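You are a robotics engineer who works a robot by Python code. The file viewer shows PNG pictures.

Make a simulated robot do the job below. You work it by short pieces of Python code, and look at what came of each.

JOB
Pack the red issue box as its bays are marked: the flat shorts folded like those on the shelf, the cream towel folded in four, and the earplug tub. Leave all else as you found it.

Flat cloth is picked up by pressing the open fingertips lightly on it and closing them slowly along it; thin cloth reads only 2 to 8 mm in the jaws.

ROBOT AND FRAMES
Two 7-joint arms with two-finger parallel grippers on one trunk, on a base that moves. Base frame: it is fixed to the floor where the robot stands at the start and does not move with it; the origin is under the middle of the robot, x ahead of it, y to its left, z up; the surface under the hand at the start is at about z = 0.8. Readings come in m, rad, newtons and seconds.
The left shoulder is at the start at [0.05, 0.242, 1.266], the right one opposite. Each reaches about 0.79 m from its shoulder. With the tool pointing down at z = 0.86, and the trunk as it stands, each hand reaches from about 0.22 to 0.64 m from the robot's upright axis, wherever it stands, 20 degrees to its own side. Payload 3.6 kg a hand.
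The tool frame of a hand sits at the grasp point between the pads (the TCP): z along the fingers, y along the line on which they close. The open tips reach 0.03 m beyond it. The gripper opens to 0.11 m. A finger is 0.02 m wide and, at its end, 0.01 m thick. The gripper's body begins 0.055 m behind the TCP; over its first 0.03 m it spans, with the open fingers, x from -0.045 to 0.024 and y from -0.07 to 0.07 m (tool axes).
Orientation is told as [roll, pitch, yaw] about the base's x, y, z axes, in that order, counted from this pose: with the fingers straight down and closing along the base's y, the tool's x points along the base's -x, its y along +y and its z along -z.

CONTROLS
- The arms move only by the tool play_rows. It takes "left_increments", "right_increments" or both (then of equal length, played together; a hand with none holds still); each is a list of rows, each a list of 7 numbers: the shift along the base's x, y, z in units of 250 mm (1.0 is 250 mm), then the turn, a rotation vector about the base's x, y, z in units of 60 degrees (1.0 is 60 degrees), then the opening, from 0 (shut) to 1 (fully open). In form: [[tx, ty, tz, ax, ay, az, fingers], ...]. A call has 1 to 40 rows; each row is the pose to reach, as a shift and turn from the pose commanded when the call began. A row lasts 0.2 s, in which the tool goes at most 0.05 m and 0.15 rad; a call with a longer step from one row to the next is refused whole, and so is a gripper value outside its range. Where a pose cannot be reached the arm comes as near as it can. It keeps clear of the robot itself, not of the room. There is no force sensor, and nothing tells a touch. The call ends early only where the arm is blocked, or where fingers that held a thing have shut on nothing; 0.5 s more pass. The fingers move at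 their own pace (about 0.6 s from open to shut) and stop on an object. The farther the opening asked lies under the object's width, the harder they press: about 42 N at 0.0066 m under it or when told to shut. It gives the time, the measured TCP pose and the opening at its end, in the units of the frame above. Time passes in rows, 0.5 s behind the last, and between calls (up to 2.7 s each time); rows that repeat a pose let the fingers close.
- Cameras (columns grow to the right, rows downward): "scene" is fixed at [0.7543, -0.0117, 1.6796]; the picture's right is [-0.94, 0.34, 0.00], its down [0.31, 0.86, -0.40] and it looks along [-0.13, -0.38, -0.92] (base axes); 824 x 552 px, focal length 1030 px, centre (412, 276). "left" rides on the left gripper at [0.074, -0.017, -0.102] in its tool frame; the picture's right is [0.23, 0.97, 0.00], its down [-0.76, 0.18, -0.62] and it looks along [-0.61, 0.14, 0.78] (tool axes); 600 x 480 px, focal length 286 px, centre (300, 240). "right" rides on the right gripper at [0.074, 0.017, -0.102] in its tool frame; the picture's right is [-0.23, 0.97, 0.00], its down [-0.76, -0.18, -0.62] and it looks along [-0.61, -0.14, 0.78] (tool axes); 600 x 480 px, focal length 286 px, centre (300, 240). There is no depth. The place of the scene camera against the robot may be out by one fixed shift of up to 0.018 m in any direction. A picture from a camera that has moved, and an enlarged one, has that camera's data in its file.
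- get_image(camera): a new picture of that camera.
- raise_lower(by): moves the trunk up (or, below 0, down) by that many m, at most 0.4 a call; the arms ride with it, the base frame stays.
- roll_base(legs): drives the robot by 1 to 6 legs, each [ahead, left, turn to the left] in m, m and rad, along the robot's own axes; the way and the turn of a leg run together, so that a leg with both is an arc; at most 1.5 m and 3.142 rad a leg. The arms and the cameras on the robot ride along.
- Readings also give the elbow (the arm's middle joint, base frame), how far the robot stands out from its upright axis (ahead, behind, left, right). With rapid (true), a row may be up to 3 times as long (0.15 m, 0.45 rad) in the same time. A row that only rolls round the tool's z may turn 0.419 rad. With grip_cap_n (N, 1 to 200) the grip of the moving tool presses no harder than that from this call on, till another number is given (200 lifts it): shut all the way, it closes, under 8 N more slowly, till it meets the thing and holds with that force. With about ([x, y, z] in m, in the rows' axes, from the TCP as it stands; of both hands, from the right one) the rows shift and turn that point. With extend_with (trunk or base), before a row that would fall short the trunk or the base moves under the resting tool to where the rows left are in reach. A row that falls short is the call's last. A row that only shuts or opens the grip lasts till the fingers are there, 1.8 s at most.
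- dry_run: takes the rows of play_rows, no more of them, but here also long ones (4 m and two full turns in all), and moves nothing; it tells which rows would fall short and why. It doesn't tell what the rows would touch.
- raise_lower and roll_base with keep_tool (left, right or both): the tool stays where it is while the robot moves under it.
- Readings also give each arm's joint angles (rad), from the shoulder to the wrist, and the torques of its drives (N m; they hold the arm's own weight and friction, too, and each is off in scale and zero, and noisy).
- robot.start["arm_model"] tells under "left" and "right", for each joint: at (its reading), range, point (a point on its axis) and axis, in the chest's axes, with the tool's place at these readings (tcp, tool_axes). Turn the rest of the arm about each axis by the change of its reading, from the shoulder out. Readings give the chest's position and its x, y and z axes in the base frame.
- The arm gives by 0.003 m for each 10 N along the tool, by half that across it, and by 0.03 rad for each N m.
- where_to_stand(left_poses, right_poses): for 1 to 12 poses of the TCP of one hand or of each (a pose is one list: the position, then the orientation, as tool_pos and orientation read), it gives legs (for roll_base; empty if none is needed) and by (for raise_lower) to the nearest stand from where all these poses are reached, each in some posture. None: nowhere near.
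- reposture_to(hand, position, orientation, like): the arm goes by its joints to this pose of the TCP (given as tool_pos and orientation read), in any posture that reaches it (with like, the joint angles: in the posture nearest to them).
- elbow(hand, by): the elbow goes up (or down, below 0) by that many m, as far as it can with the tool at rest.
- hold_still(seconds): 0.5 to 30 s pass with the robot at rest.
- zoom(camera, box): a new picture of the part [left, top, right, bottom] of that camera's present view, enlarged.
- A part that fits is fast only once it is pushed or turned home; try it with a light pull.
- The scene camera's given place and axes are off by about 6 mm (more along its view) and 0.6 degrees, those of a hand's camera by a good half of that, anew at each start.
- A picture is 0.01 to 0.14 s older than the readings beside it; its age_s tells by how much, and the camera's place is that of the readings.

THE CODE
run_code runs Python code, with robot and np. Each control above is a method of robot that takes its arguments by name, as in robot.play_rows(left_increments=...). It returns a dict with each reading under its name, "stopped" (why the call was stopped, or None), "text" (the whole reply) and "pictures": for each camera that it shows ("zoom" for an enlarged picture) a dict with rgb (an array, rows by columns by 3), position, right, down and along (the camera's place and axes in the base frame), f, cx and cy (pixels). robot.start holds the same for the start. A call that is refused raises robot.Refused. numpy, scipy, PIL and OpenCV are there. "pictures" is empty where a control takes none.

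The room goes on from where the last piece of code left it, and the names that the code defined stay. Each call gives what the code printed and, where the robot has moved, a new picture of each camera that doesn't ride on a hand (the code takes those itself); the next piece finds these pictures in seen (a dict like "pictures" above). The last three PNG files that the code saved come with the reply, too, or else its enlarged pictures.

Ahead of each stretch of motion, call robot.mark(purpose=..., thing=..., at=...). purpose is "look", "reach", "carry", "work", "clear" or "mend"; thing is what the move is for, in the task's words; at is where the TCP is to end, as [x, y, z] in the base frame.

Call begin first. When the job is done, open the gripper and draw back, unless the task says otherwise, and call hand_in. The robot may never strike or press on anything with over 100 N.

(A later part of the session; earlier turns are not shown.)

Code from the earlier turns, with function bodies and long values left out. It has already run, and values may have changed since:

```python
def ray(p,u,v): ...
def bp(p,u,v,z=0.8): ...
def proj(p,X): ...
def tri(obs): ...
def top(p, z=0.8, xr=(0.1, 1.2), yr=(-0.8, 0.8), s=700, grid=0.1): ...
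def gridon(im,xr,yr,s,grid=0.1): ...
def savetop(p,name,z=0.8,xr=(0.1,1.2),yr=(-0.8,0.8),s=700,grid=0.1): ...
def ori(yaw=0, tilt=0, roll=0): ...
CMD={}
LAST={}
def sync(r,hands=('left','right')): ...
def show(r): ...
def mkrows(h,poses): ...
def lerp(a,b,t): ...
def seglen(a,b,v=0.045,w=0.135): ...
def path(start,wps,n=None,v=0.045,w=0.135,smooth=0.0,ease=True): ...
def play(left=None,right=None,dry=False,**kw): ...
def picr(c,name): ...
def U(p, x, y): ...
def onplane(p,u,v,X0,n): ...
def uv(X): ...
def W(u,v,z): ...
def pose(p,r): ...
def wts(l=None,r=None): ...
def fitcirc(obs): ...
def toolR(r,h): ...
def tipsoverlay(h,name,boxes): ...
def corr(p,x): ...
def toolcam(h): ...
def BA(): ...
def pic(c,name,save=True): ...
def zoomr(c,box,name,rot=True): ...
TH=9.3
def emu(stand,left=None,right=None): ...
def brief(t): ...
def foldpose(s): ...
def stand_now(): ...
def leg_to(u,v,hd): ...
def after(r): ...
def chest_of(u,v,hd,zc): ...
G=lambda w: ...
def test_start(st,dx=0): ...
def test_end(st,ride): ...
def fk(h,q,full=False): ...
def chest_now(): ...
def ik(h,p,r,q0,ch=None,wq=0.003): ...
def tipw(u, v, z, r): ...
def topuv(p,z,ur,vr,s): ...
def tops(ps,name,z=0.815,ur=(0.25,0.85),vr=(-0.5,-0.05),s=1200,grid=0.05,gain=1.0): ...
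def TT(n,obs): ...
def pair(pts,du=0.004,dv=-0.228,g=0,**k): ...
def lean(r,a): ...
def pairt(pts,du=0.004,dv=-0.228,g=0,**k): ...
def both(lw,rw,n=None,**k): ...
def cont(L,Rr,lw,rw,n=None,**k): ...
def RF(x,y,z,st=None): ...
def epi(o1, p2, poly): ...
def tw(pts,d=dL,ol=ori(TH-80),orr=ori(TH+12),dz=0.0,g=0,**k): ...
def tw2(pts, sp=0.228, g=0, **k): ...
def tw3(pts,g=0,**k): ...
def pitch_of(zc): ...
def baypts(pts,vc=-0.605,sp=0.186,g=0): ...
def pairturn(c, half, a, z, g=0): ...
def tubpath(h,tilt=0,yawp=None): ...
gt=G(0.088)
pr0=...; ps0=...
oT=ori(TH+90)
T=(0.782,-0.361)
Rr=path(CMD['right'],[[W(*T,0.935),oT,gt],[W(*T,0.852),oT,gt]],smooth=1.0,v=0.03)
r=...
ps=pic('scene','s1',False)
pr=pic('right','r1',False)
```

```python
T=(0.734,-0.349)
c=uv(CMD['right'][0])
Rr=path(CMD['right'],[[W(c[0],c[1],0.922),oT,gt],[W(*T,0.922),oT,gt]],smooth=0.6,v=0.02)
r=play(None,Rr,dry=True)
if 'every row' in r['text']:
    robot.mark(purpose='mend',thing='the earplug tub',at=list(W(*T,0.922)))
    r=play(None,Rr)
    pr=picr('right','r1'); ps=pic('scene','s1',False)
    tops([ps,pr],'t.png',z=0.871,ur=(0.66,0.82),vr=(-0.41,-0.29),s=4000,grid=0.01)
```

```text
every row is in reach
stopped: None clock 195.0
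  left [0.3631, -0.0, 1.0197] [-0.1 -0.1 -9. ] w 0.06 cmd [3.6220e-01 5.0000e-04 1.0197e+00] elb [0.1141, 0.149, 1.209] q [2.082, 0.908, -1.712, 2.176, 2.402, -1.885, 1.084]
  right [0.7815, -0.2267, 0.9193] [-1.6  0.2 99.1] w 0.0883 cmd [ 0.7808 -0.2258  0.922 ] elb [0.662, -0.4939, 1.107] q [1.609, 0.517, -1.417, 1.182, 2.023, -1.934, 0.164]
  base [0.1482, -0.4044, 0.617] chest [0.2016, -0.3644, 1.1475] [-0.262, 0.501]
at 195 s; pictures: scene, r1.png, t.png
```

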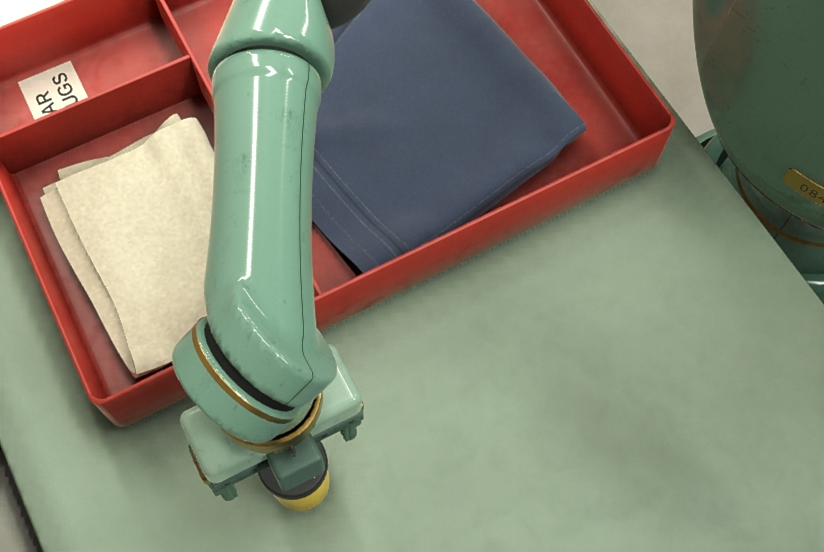

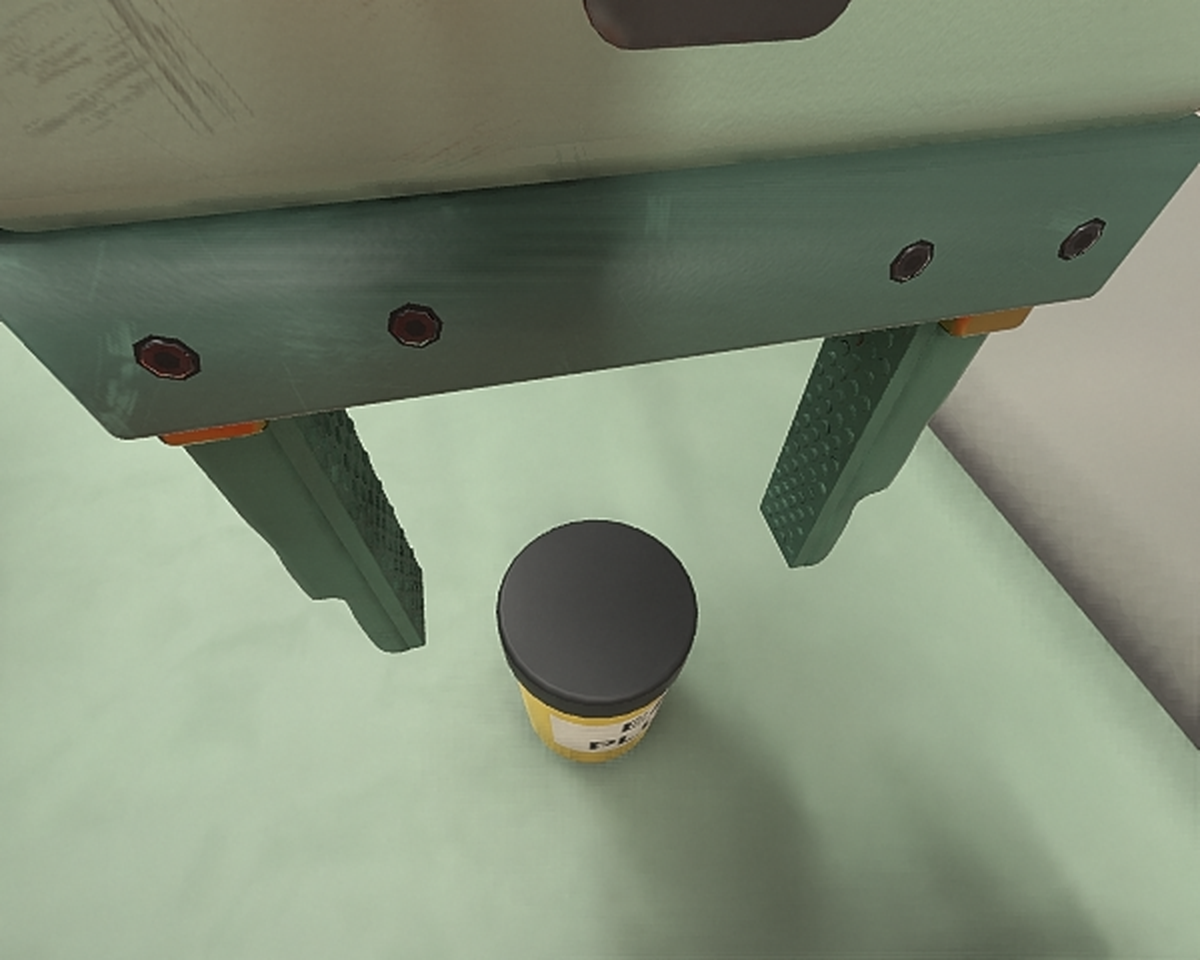

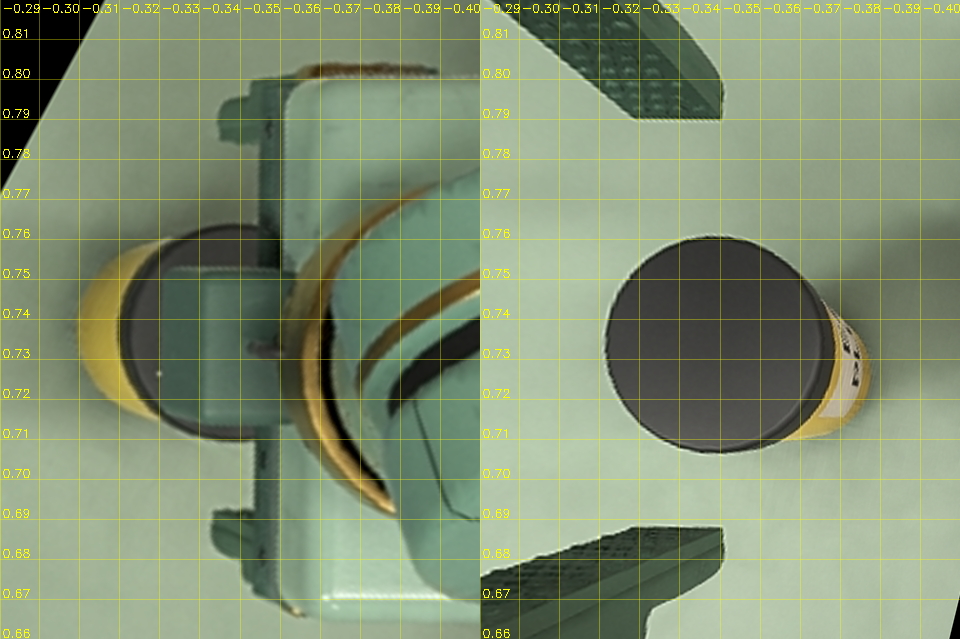

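```python
Rr=path(CMD['right'],[[W(*T,0.852),oT,gt]],v=0.018)
robot.mark(purpose='reach',thing='the earplug tub',at=list(W(*T,0.852)))
r=play(None,Rr)
pr=picr('right','r1')
```

```text
stopped: None clock 196.6
  left [0.3631, -0.0002, 1.0197] [ 0.  -0.1 -9. ] w 0.06 cmd [3.6220e-01 5.0000e-04 1.0197e+00] elb [0.1141, 0.149, 1.209] q [2.082, 0.908, -1.712, 2.176, 2.402, -1.883, 1.084]
  right [0.7824, -0.2271, 0.8494] [-1.5  0.2 99.1] w 0.0883 cmd [ 0.7808 -0.2258  0.852 ] elb [0.6542, -0.4879, 1.0701] q [1.48, 0.485, -1.41, 1.112, 1.869, -1.785, 0.058]
  base [0.1482, -0.4045, 0.617] chest [0.2015, -0.3645, 1.1476] [-0.262, 0.501]
at 197 s; pictures: scene, r1.png
```

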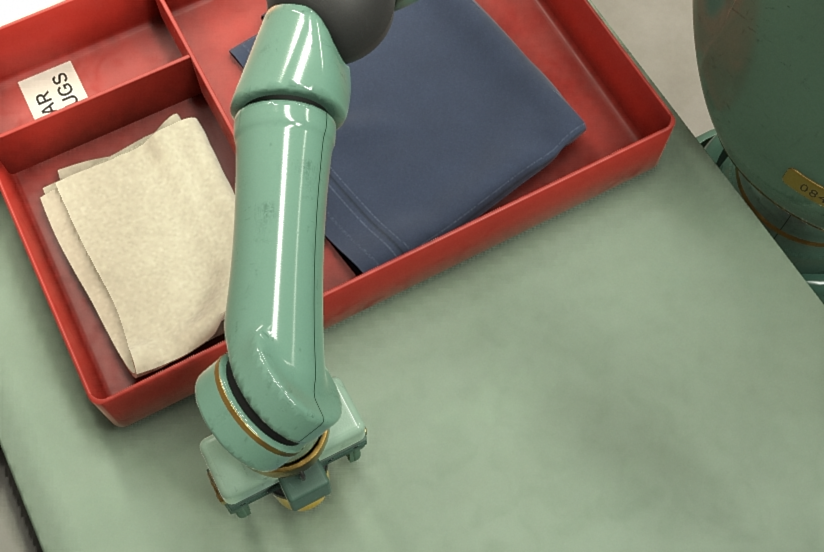

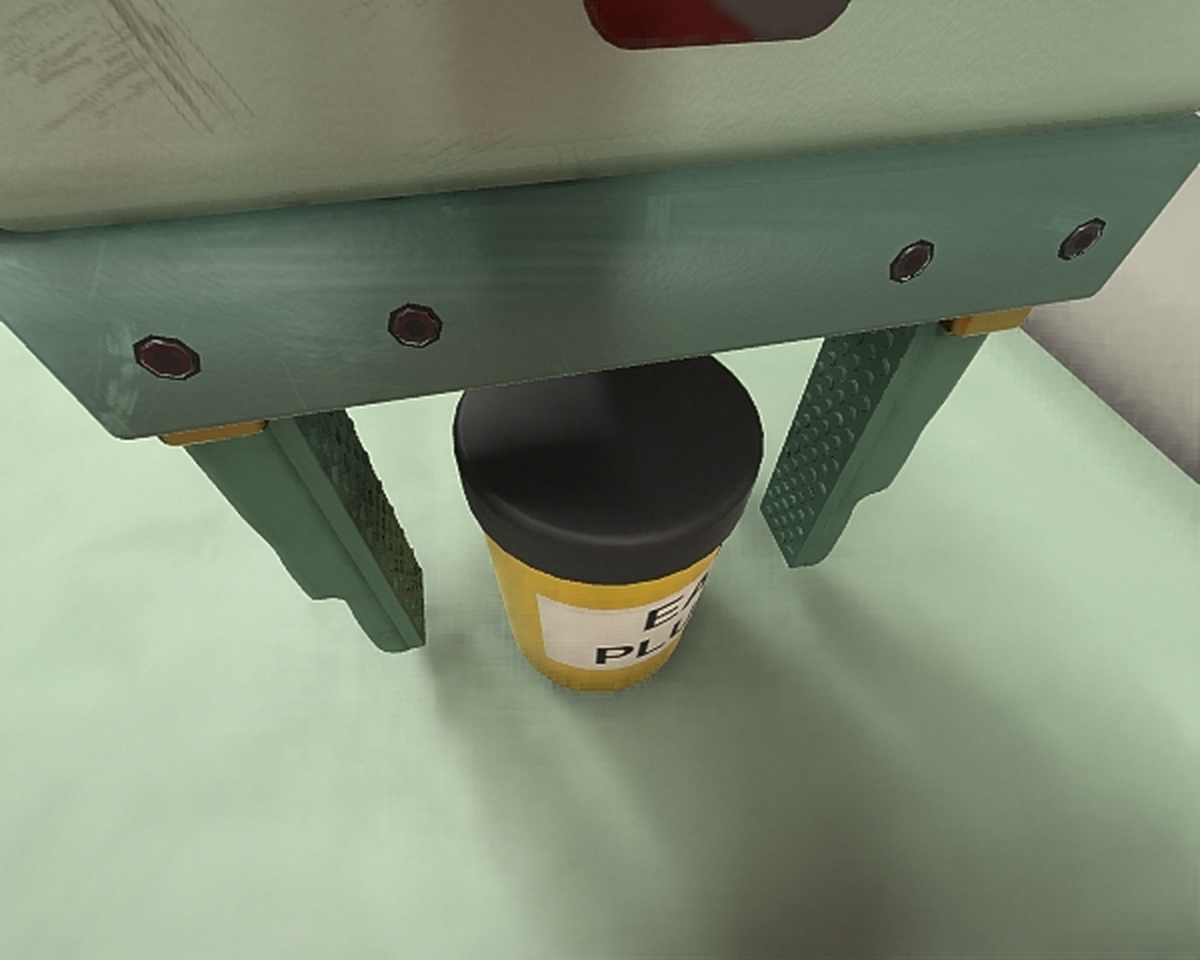

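```python
sync(LAST,['right']); c=uv(CMD['right'][0]); oH=CMD['right'][1]; print(c)
robot.mark(purpose='reach',thing='the earplug tub',at=list(CMD['right'][0]))
r=play(None,[[CMD['right'][0],oH,0]],grip_cap_n=22)
w=LAST['right_gripper_width']
B=(0.745,-0.796)
if 0.045<w<0.06:
    Rr=path(CMD['right'],[[W(c[0],c[1]-0.005,0.955),oH,0],[W(0.74,-0.45,0.97),oH,0],[W(0.745,-0.72,0.97),oH,0],[W(*B,0.945),oH,0]],smooth=1.0,v=0.04)
    r=play(None,Rr,dry=True)
    if 'every row' in r['text']:
        robot.mark(purpose='carry',thing='the earplug tub',at=list(W(*B,0.854)))
        r=play(None,Rr)
pr=picr('right','r1'); ps=pic('scene','s1',False)
tops([ps,pr],'t2.png',z=0.805,ur=(0.62,0.88),vr=(-0.90,-0.68),s=3000,grid=0.02)
```

```text
[ 0.735 -0.351  0.849]
stopped: None clock 198.7
  left [0.3631, -0.0, 1.0196] [-0.1 -0.1 -9. ] w 0.06 cmd [3.6220e-01 5.0000e-04 1.0197e+00] elb [0.1141, 0.149, 1.209] q [2.082, 0.908, -1.712, 2.176, 2.402, -1.883, 1.084]
  right [0.7823, -0.2269, 0.8495] [-1.7  0.2 99.2] w 0.0534 cmd [ 0.7824 -0.2271  0.8494] elb [0.6542, -0.4879, 1.0701] q [1.48, 0.487, -1.408, 1.115, 1.866, -1.784, 0.059]
  base [0.1482, -0.4045, 0.617] chest [0.2015, -0.3644, 1.1476] [-0.262, 0.501]
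every row is in reach
stopped: None clock 202.7
  left [0.3631, -0.0002, 1.0196] [ 0.  -0.1 -9. ] w 0.06 cmd [3.6220e-01 5.0000e-04 1.0197e+00] elb [0.1141, 0.149, 1.209] q [2.079, 0.908, -1.714, 2.176, 2.4, -1.883, 1.084]
  right [0.8636, -0.6651, 0.9454] [-1.6  0.3 99.2] w 0.0534 cmd [ 0.8638 -0.6651  0.945 ] elb [0.585, -0.7639, 1.135] q [1.461, 1.45, -1.26, 1.293, 2.122, -1.887, -0.677]
  base [0.1482, -0.4044, 0.617] chest [0.2015, -0.3647, 1.1482] [-0.262, 0.501]
at 203 s; pictures: scene, r1.png, t2.png
```

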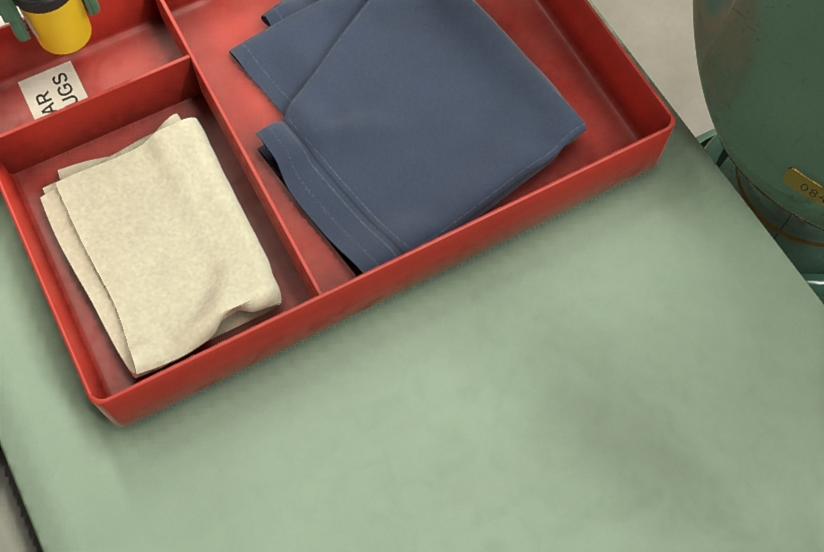

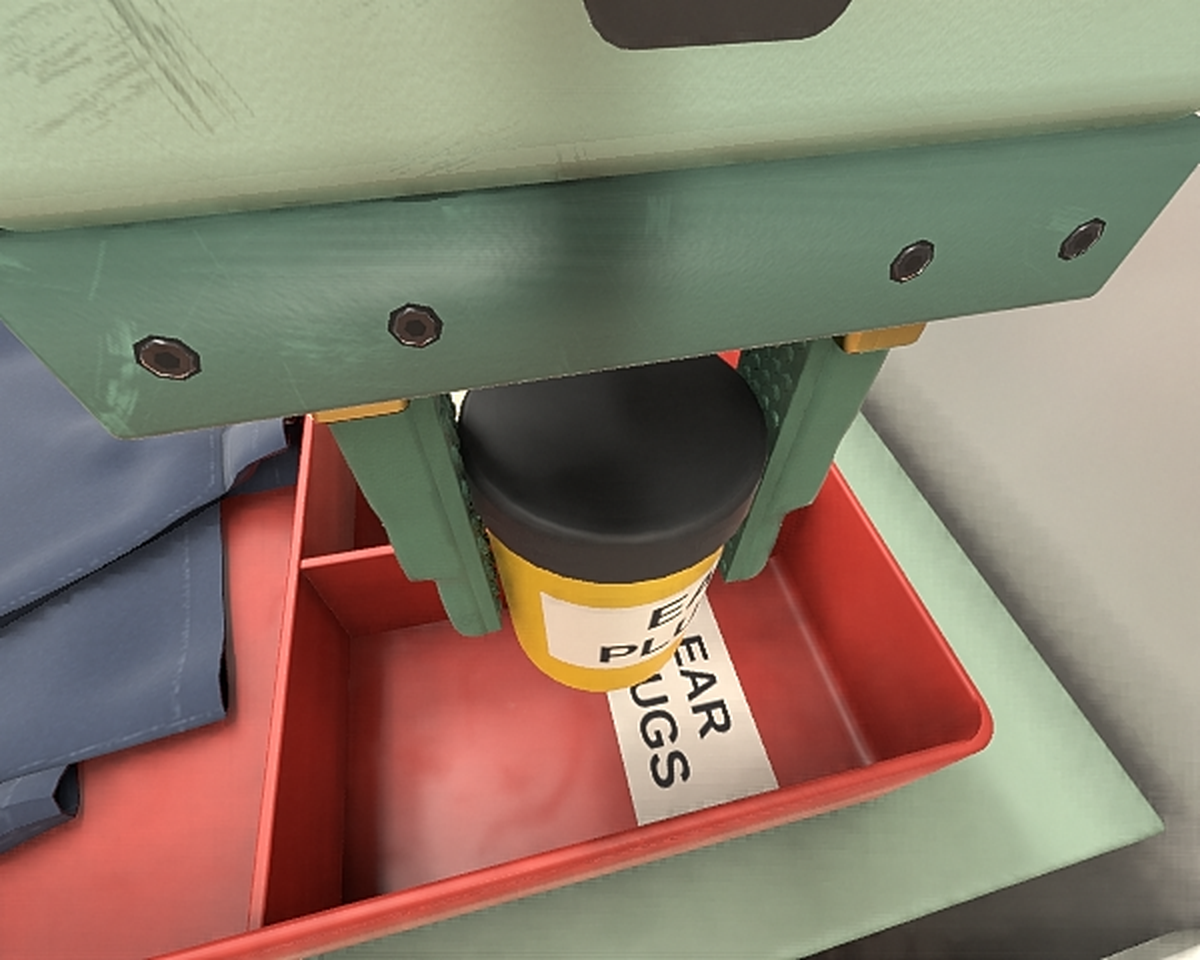

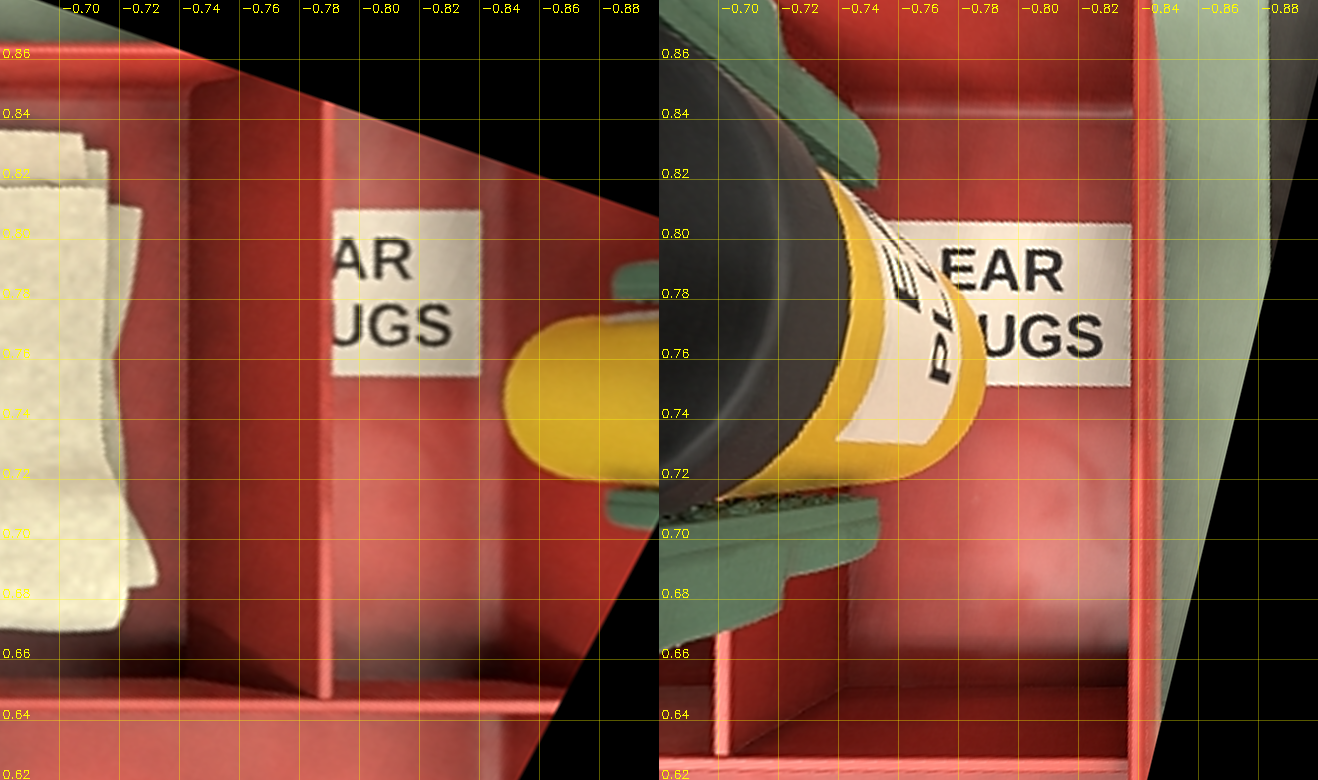

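```python
Rr=path(CMD['right'],[[W(*B,0.868),oH,0]],v=0.025,ease=False)
Rr+=[[W(*B,z),oH,0] for z in (0.859,0.8545,0.852)]
robot.mark(purpose='carry',thing='the earplug tub',at=list(W(*B,0.852)))
r=play(None,Rr)
pr=picr('right','r1')
```

```text
stopped: None clock 204.3
  left [0.3629, -0.0002, 1.0197] [ 0.  -0.1 -9. ] w 0.06 cmd [3.6220e-01 5.0000e-04 1.0197e+00] elb [0.1141, 0.149, 1.209] q [2.079, 0.908, -1.714, 2.176, 2.4, -1.883, 1.084]
  right [0.8634, -0.6643, 0.8529] [-1.5  0.3 99.1] w 0.0534 cmd [ 0.8638 -0.6651  0.852 ] elb [0.5921, -0.7548, 1.1131] q [1.267, 1.398, -1.319, 1.227, 2.016, -1.548, -0.84]
  base [0.1482, -0.4045, 0.617] chest [0.2011, -0.3647, 1.1483] [-0.262, 0.501]
at 204 s; pictures: scene, r1.png
```

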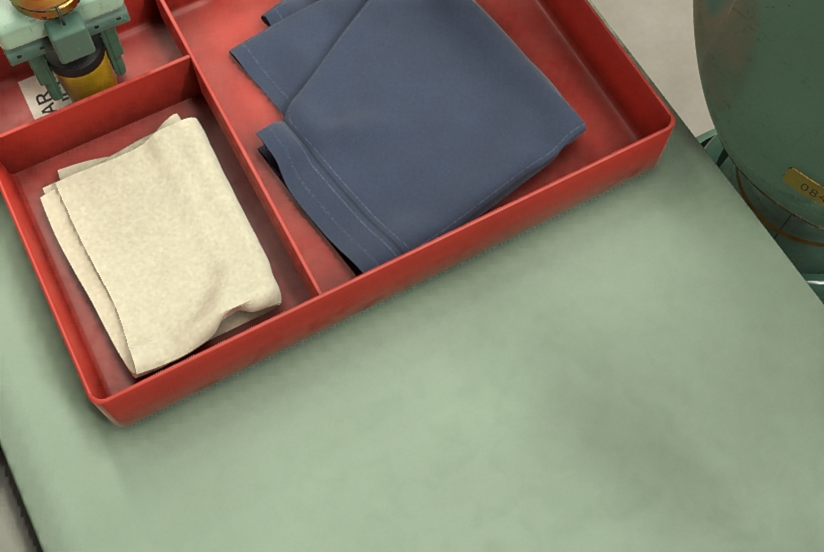

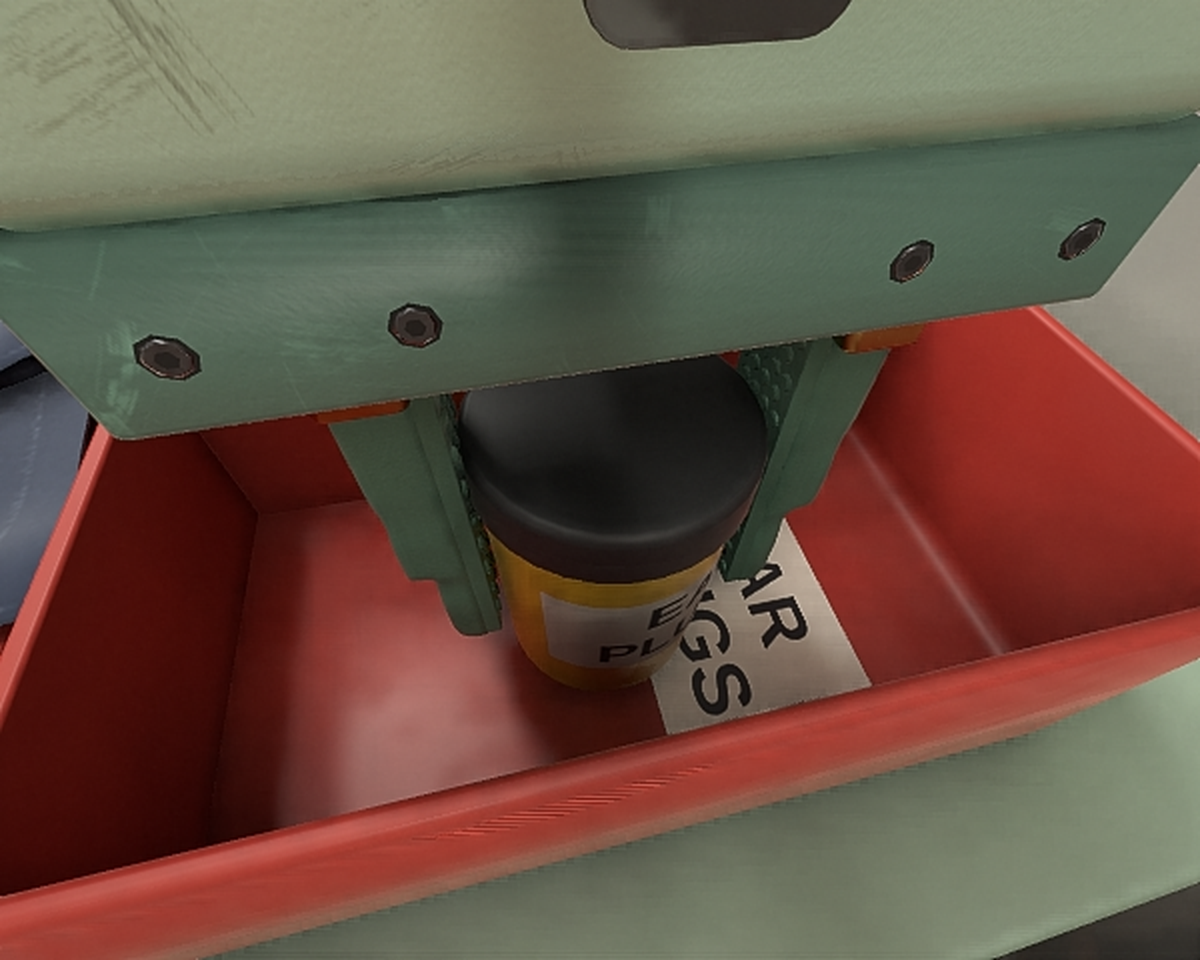

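```python
g2=G(0.082)
Rr=[[W(*B,0.8525),oH,G(0.066)],[W(*B,0.853),oH,g2]]
Rr+=path(Rr[-1],[[W(*B,0.94),oH,g2],[W(0.68,-0.77,1.03),ori(TH+80),g2],[W(0.47,-0.68,1.09),ori(TH+35),g2]],smooth=1.0,v=0.04)
r=play(None,Rr,dry=True)
if 'every row' in r['text']:
    robot.mark(purpose='clear',thing='the earplug tub',at=list(Rr[-1][0]))
    r=play(None,Rr)
pr=picr('right','r1'); pl=pic('left','l1',False); ps=pic('scene','s1',False)
tops([ps,pr],'t.png',z=0.815,ur=(0.26,0.90),vr=(-0.90,-0.42),s=1500,grid=0.05)
```

```text
every row is in reach
stopped: None clock 208.2
  left [0.363, -0.0003, 1.0198] [ 0.  -0.1 -9. ] w 0.06 cmd [3.6220e-01 5.0000e-04 1.0197e+00] elb [0.1141, 0.149, 1.209] q [2.08, 0.908, -1.712, 2.176, 2.4, -1.883, 1.084]
  right [0.5729, -0.5951, 1.0904] [-0.3 -0.2 44.4] w 0.0824 cmd [ 0.5737 -0.5951  1.09  ] elb [0.441, -0.8451, 1.214] q [1.339, 2.019, -0.658, 2.454, 2.861, -2.182, 1.169]
  base [0.1482, -0.4045, 0.617] chest [0.2013, -0.3648, 1.1479] [-0.262, 0.501]
at 208 s; pictures: scene, r1.png, t.png
```

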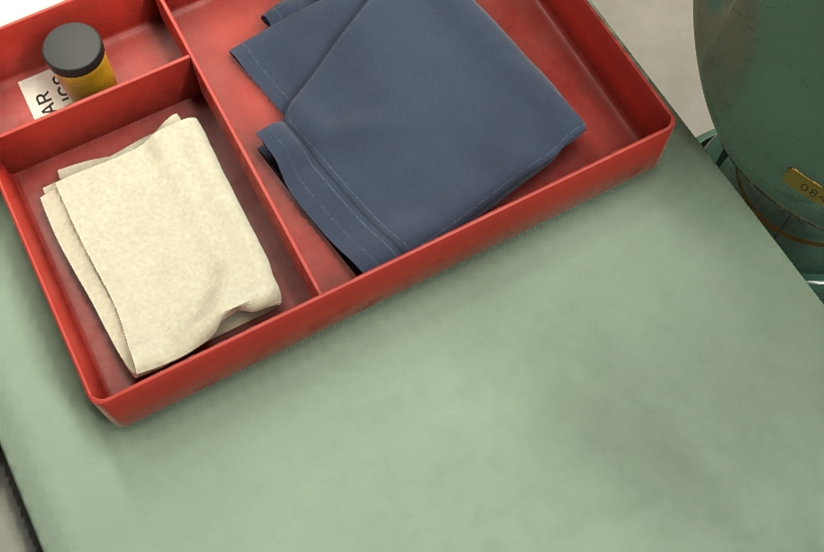

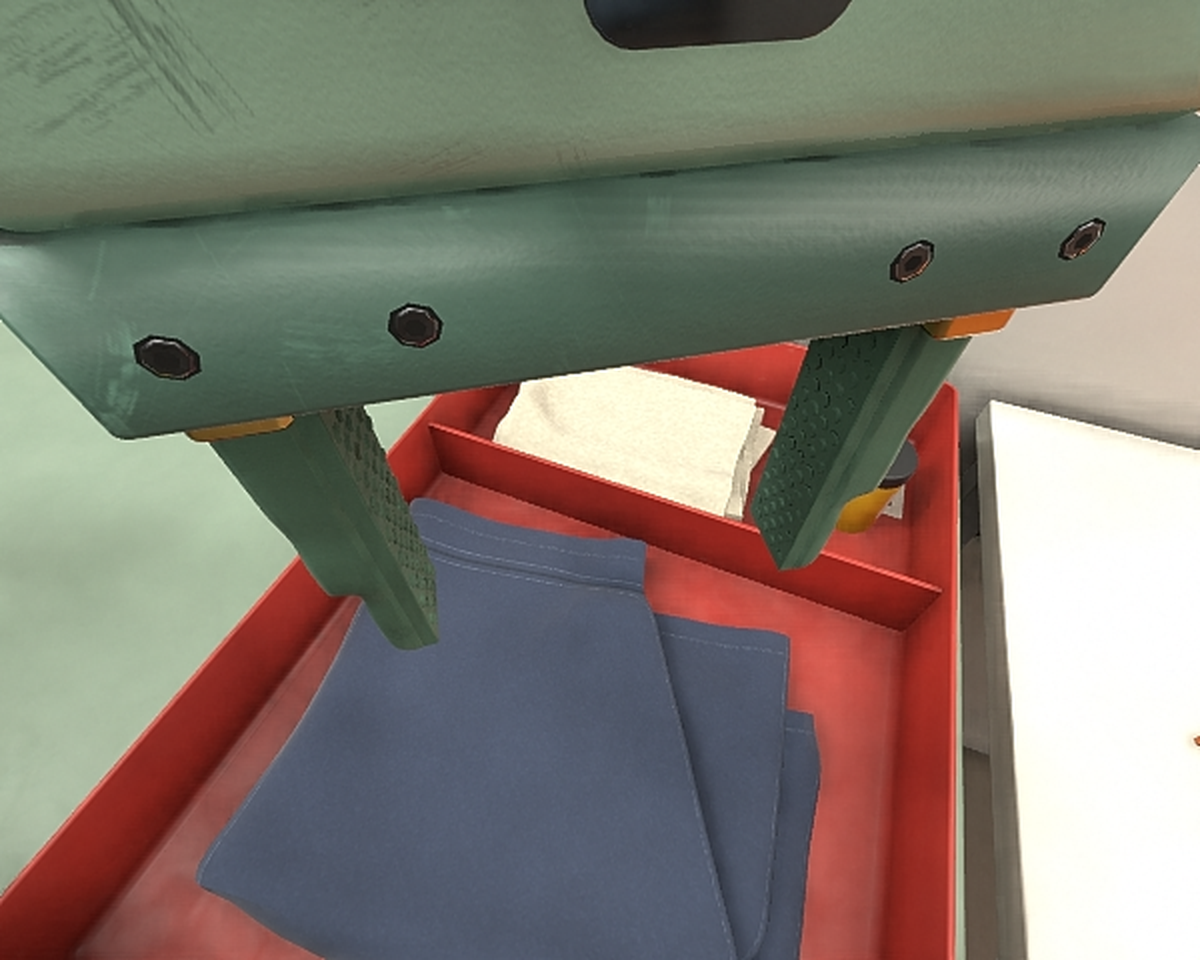

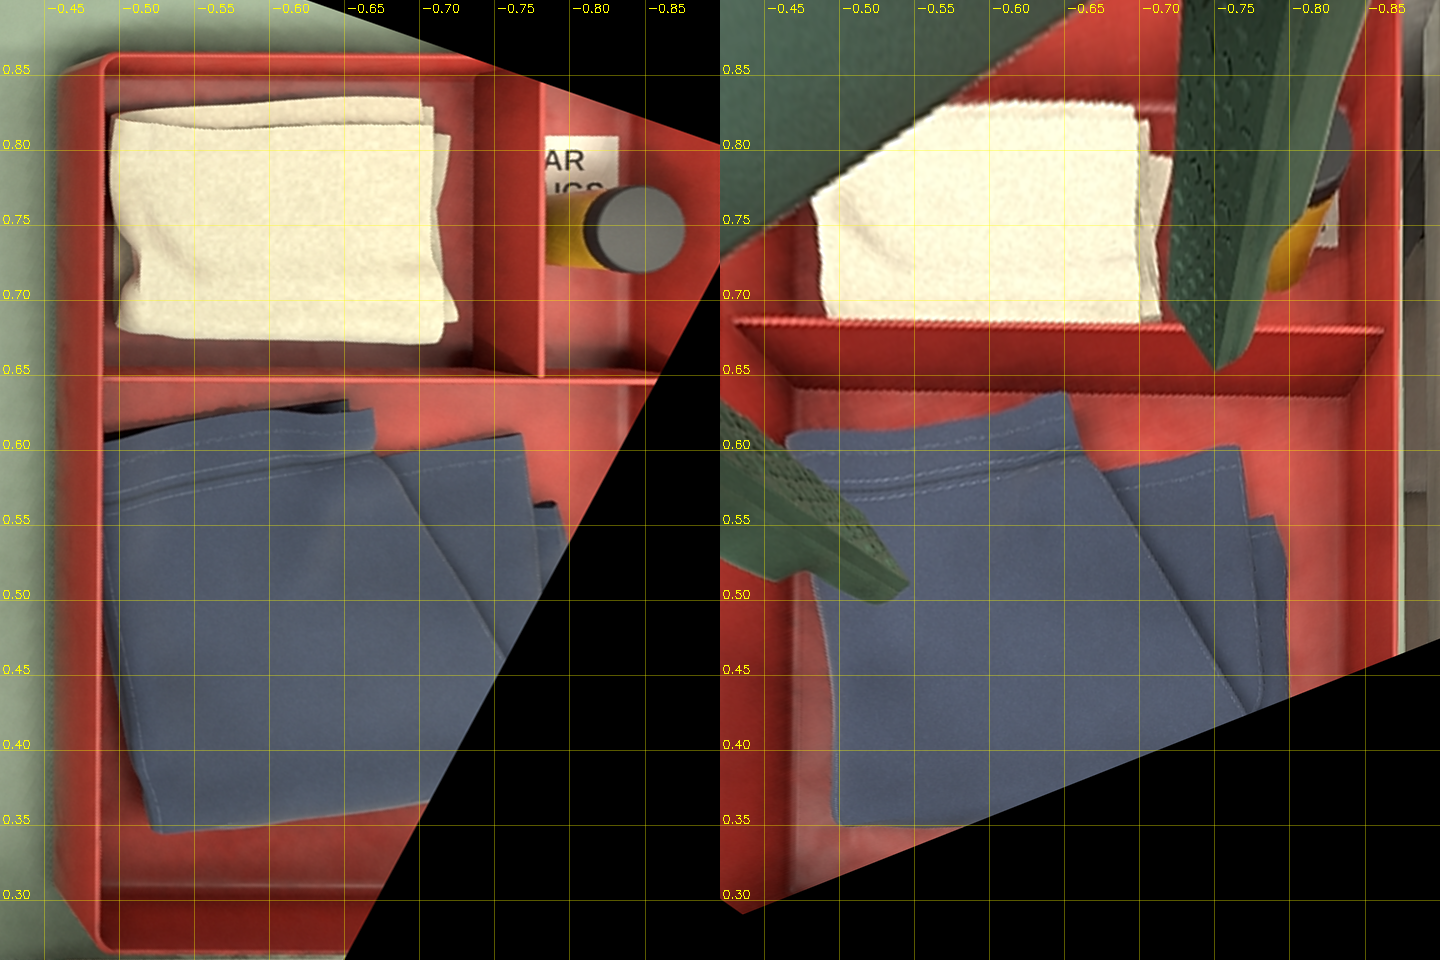

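```python
zs=zoomr('scene',[0,0,690,440],'zs',rot=False)
for h in ('left','right'): print(h, uv(np.array(LAST[h+'_tool_pos'])), LAST[h+'_gripper_width'])
```

```text
left [ 0.358 -0.059  1.02 ] 0.06
right [ 0.469 -0.68   1.09 ] 0.0824
at 208 s; pictures: zs.png
```

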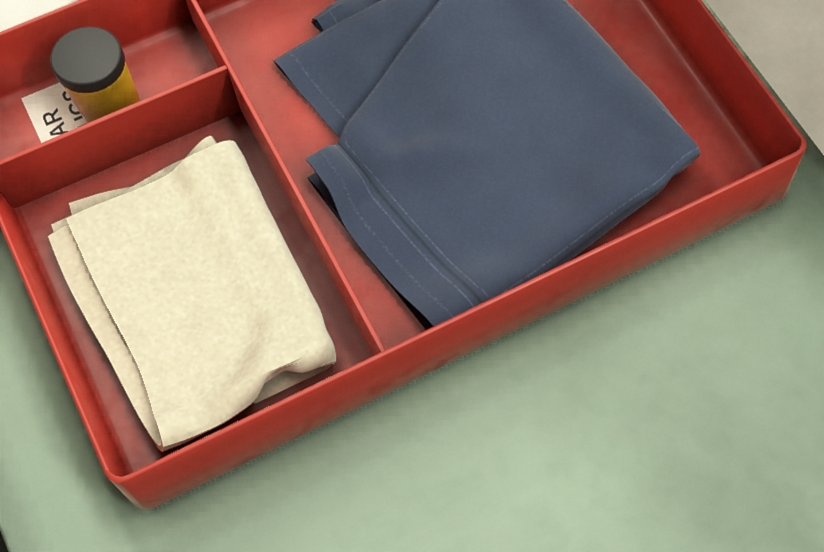

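Request:
hand_in()

```text
Handed in.
```

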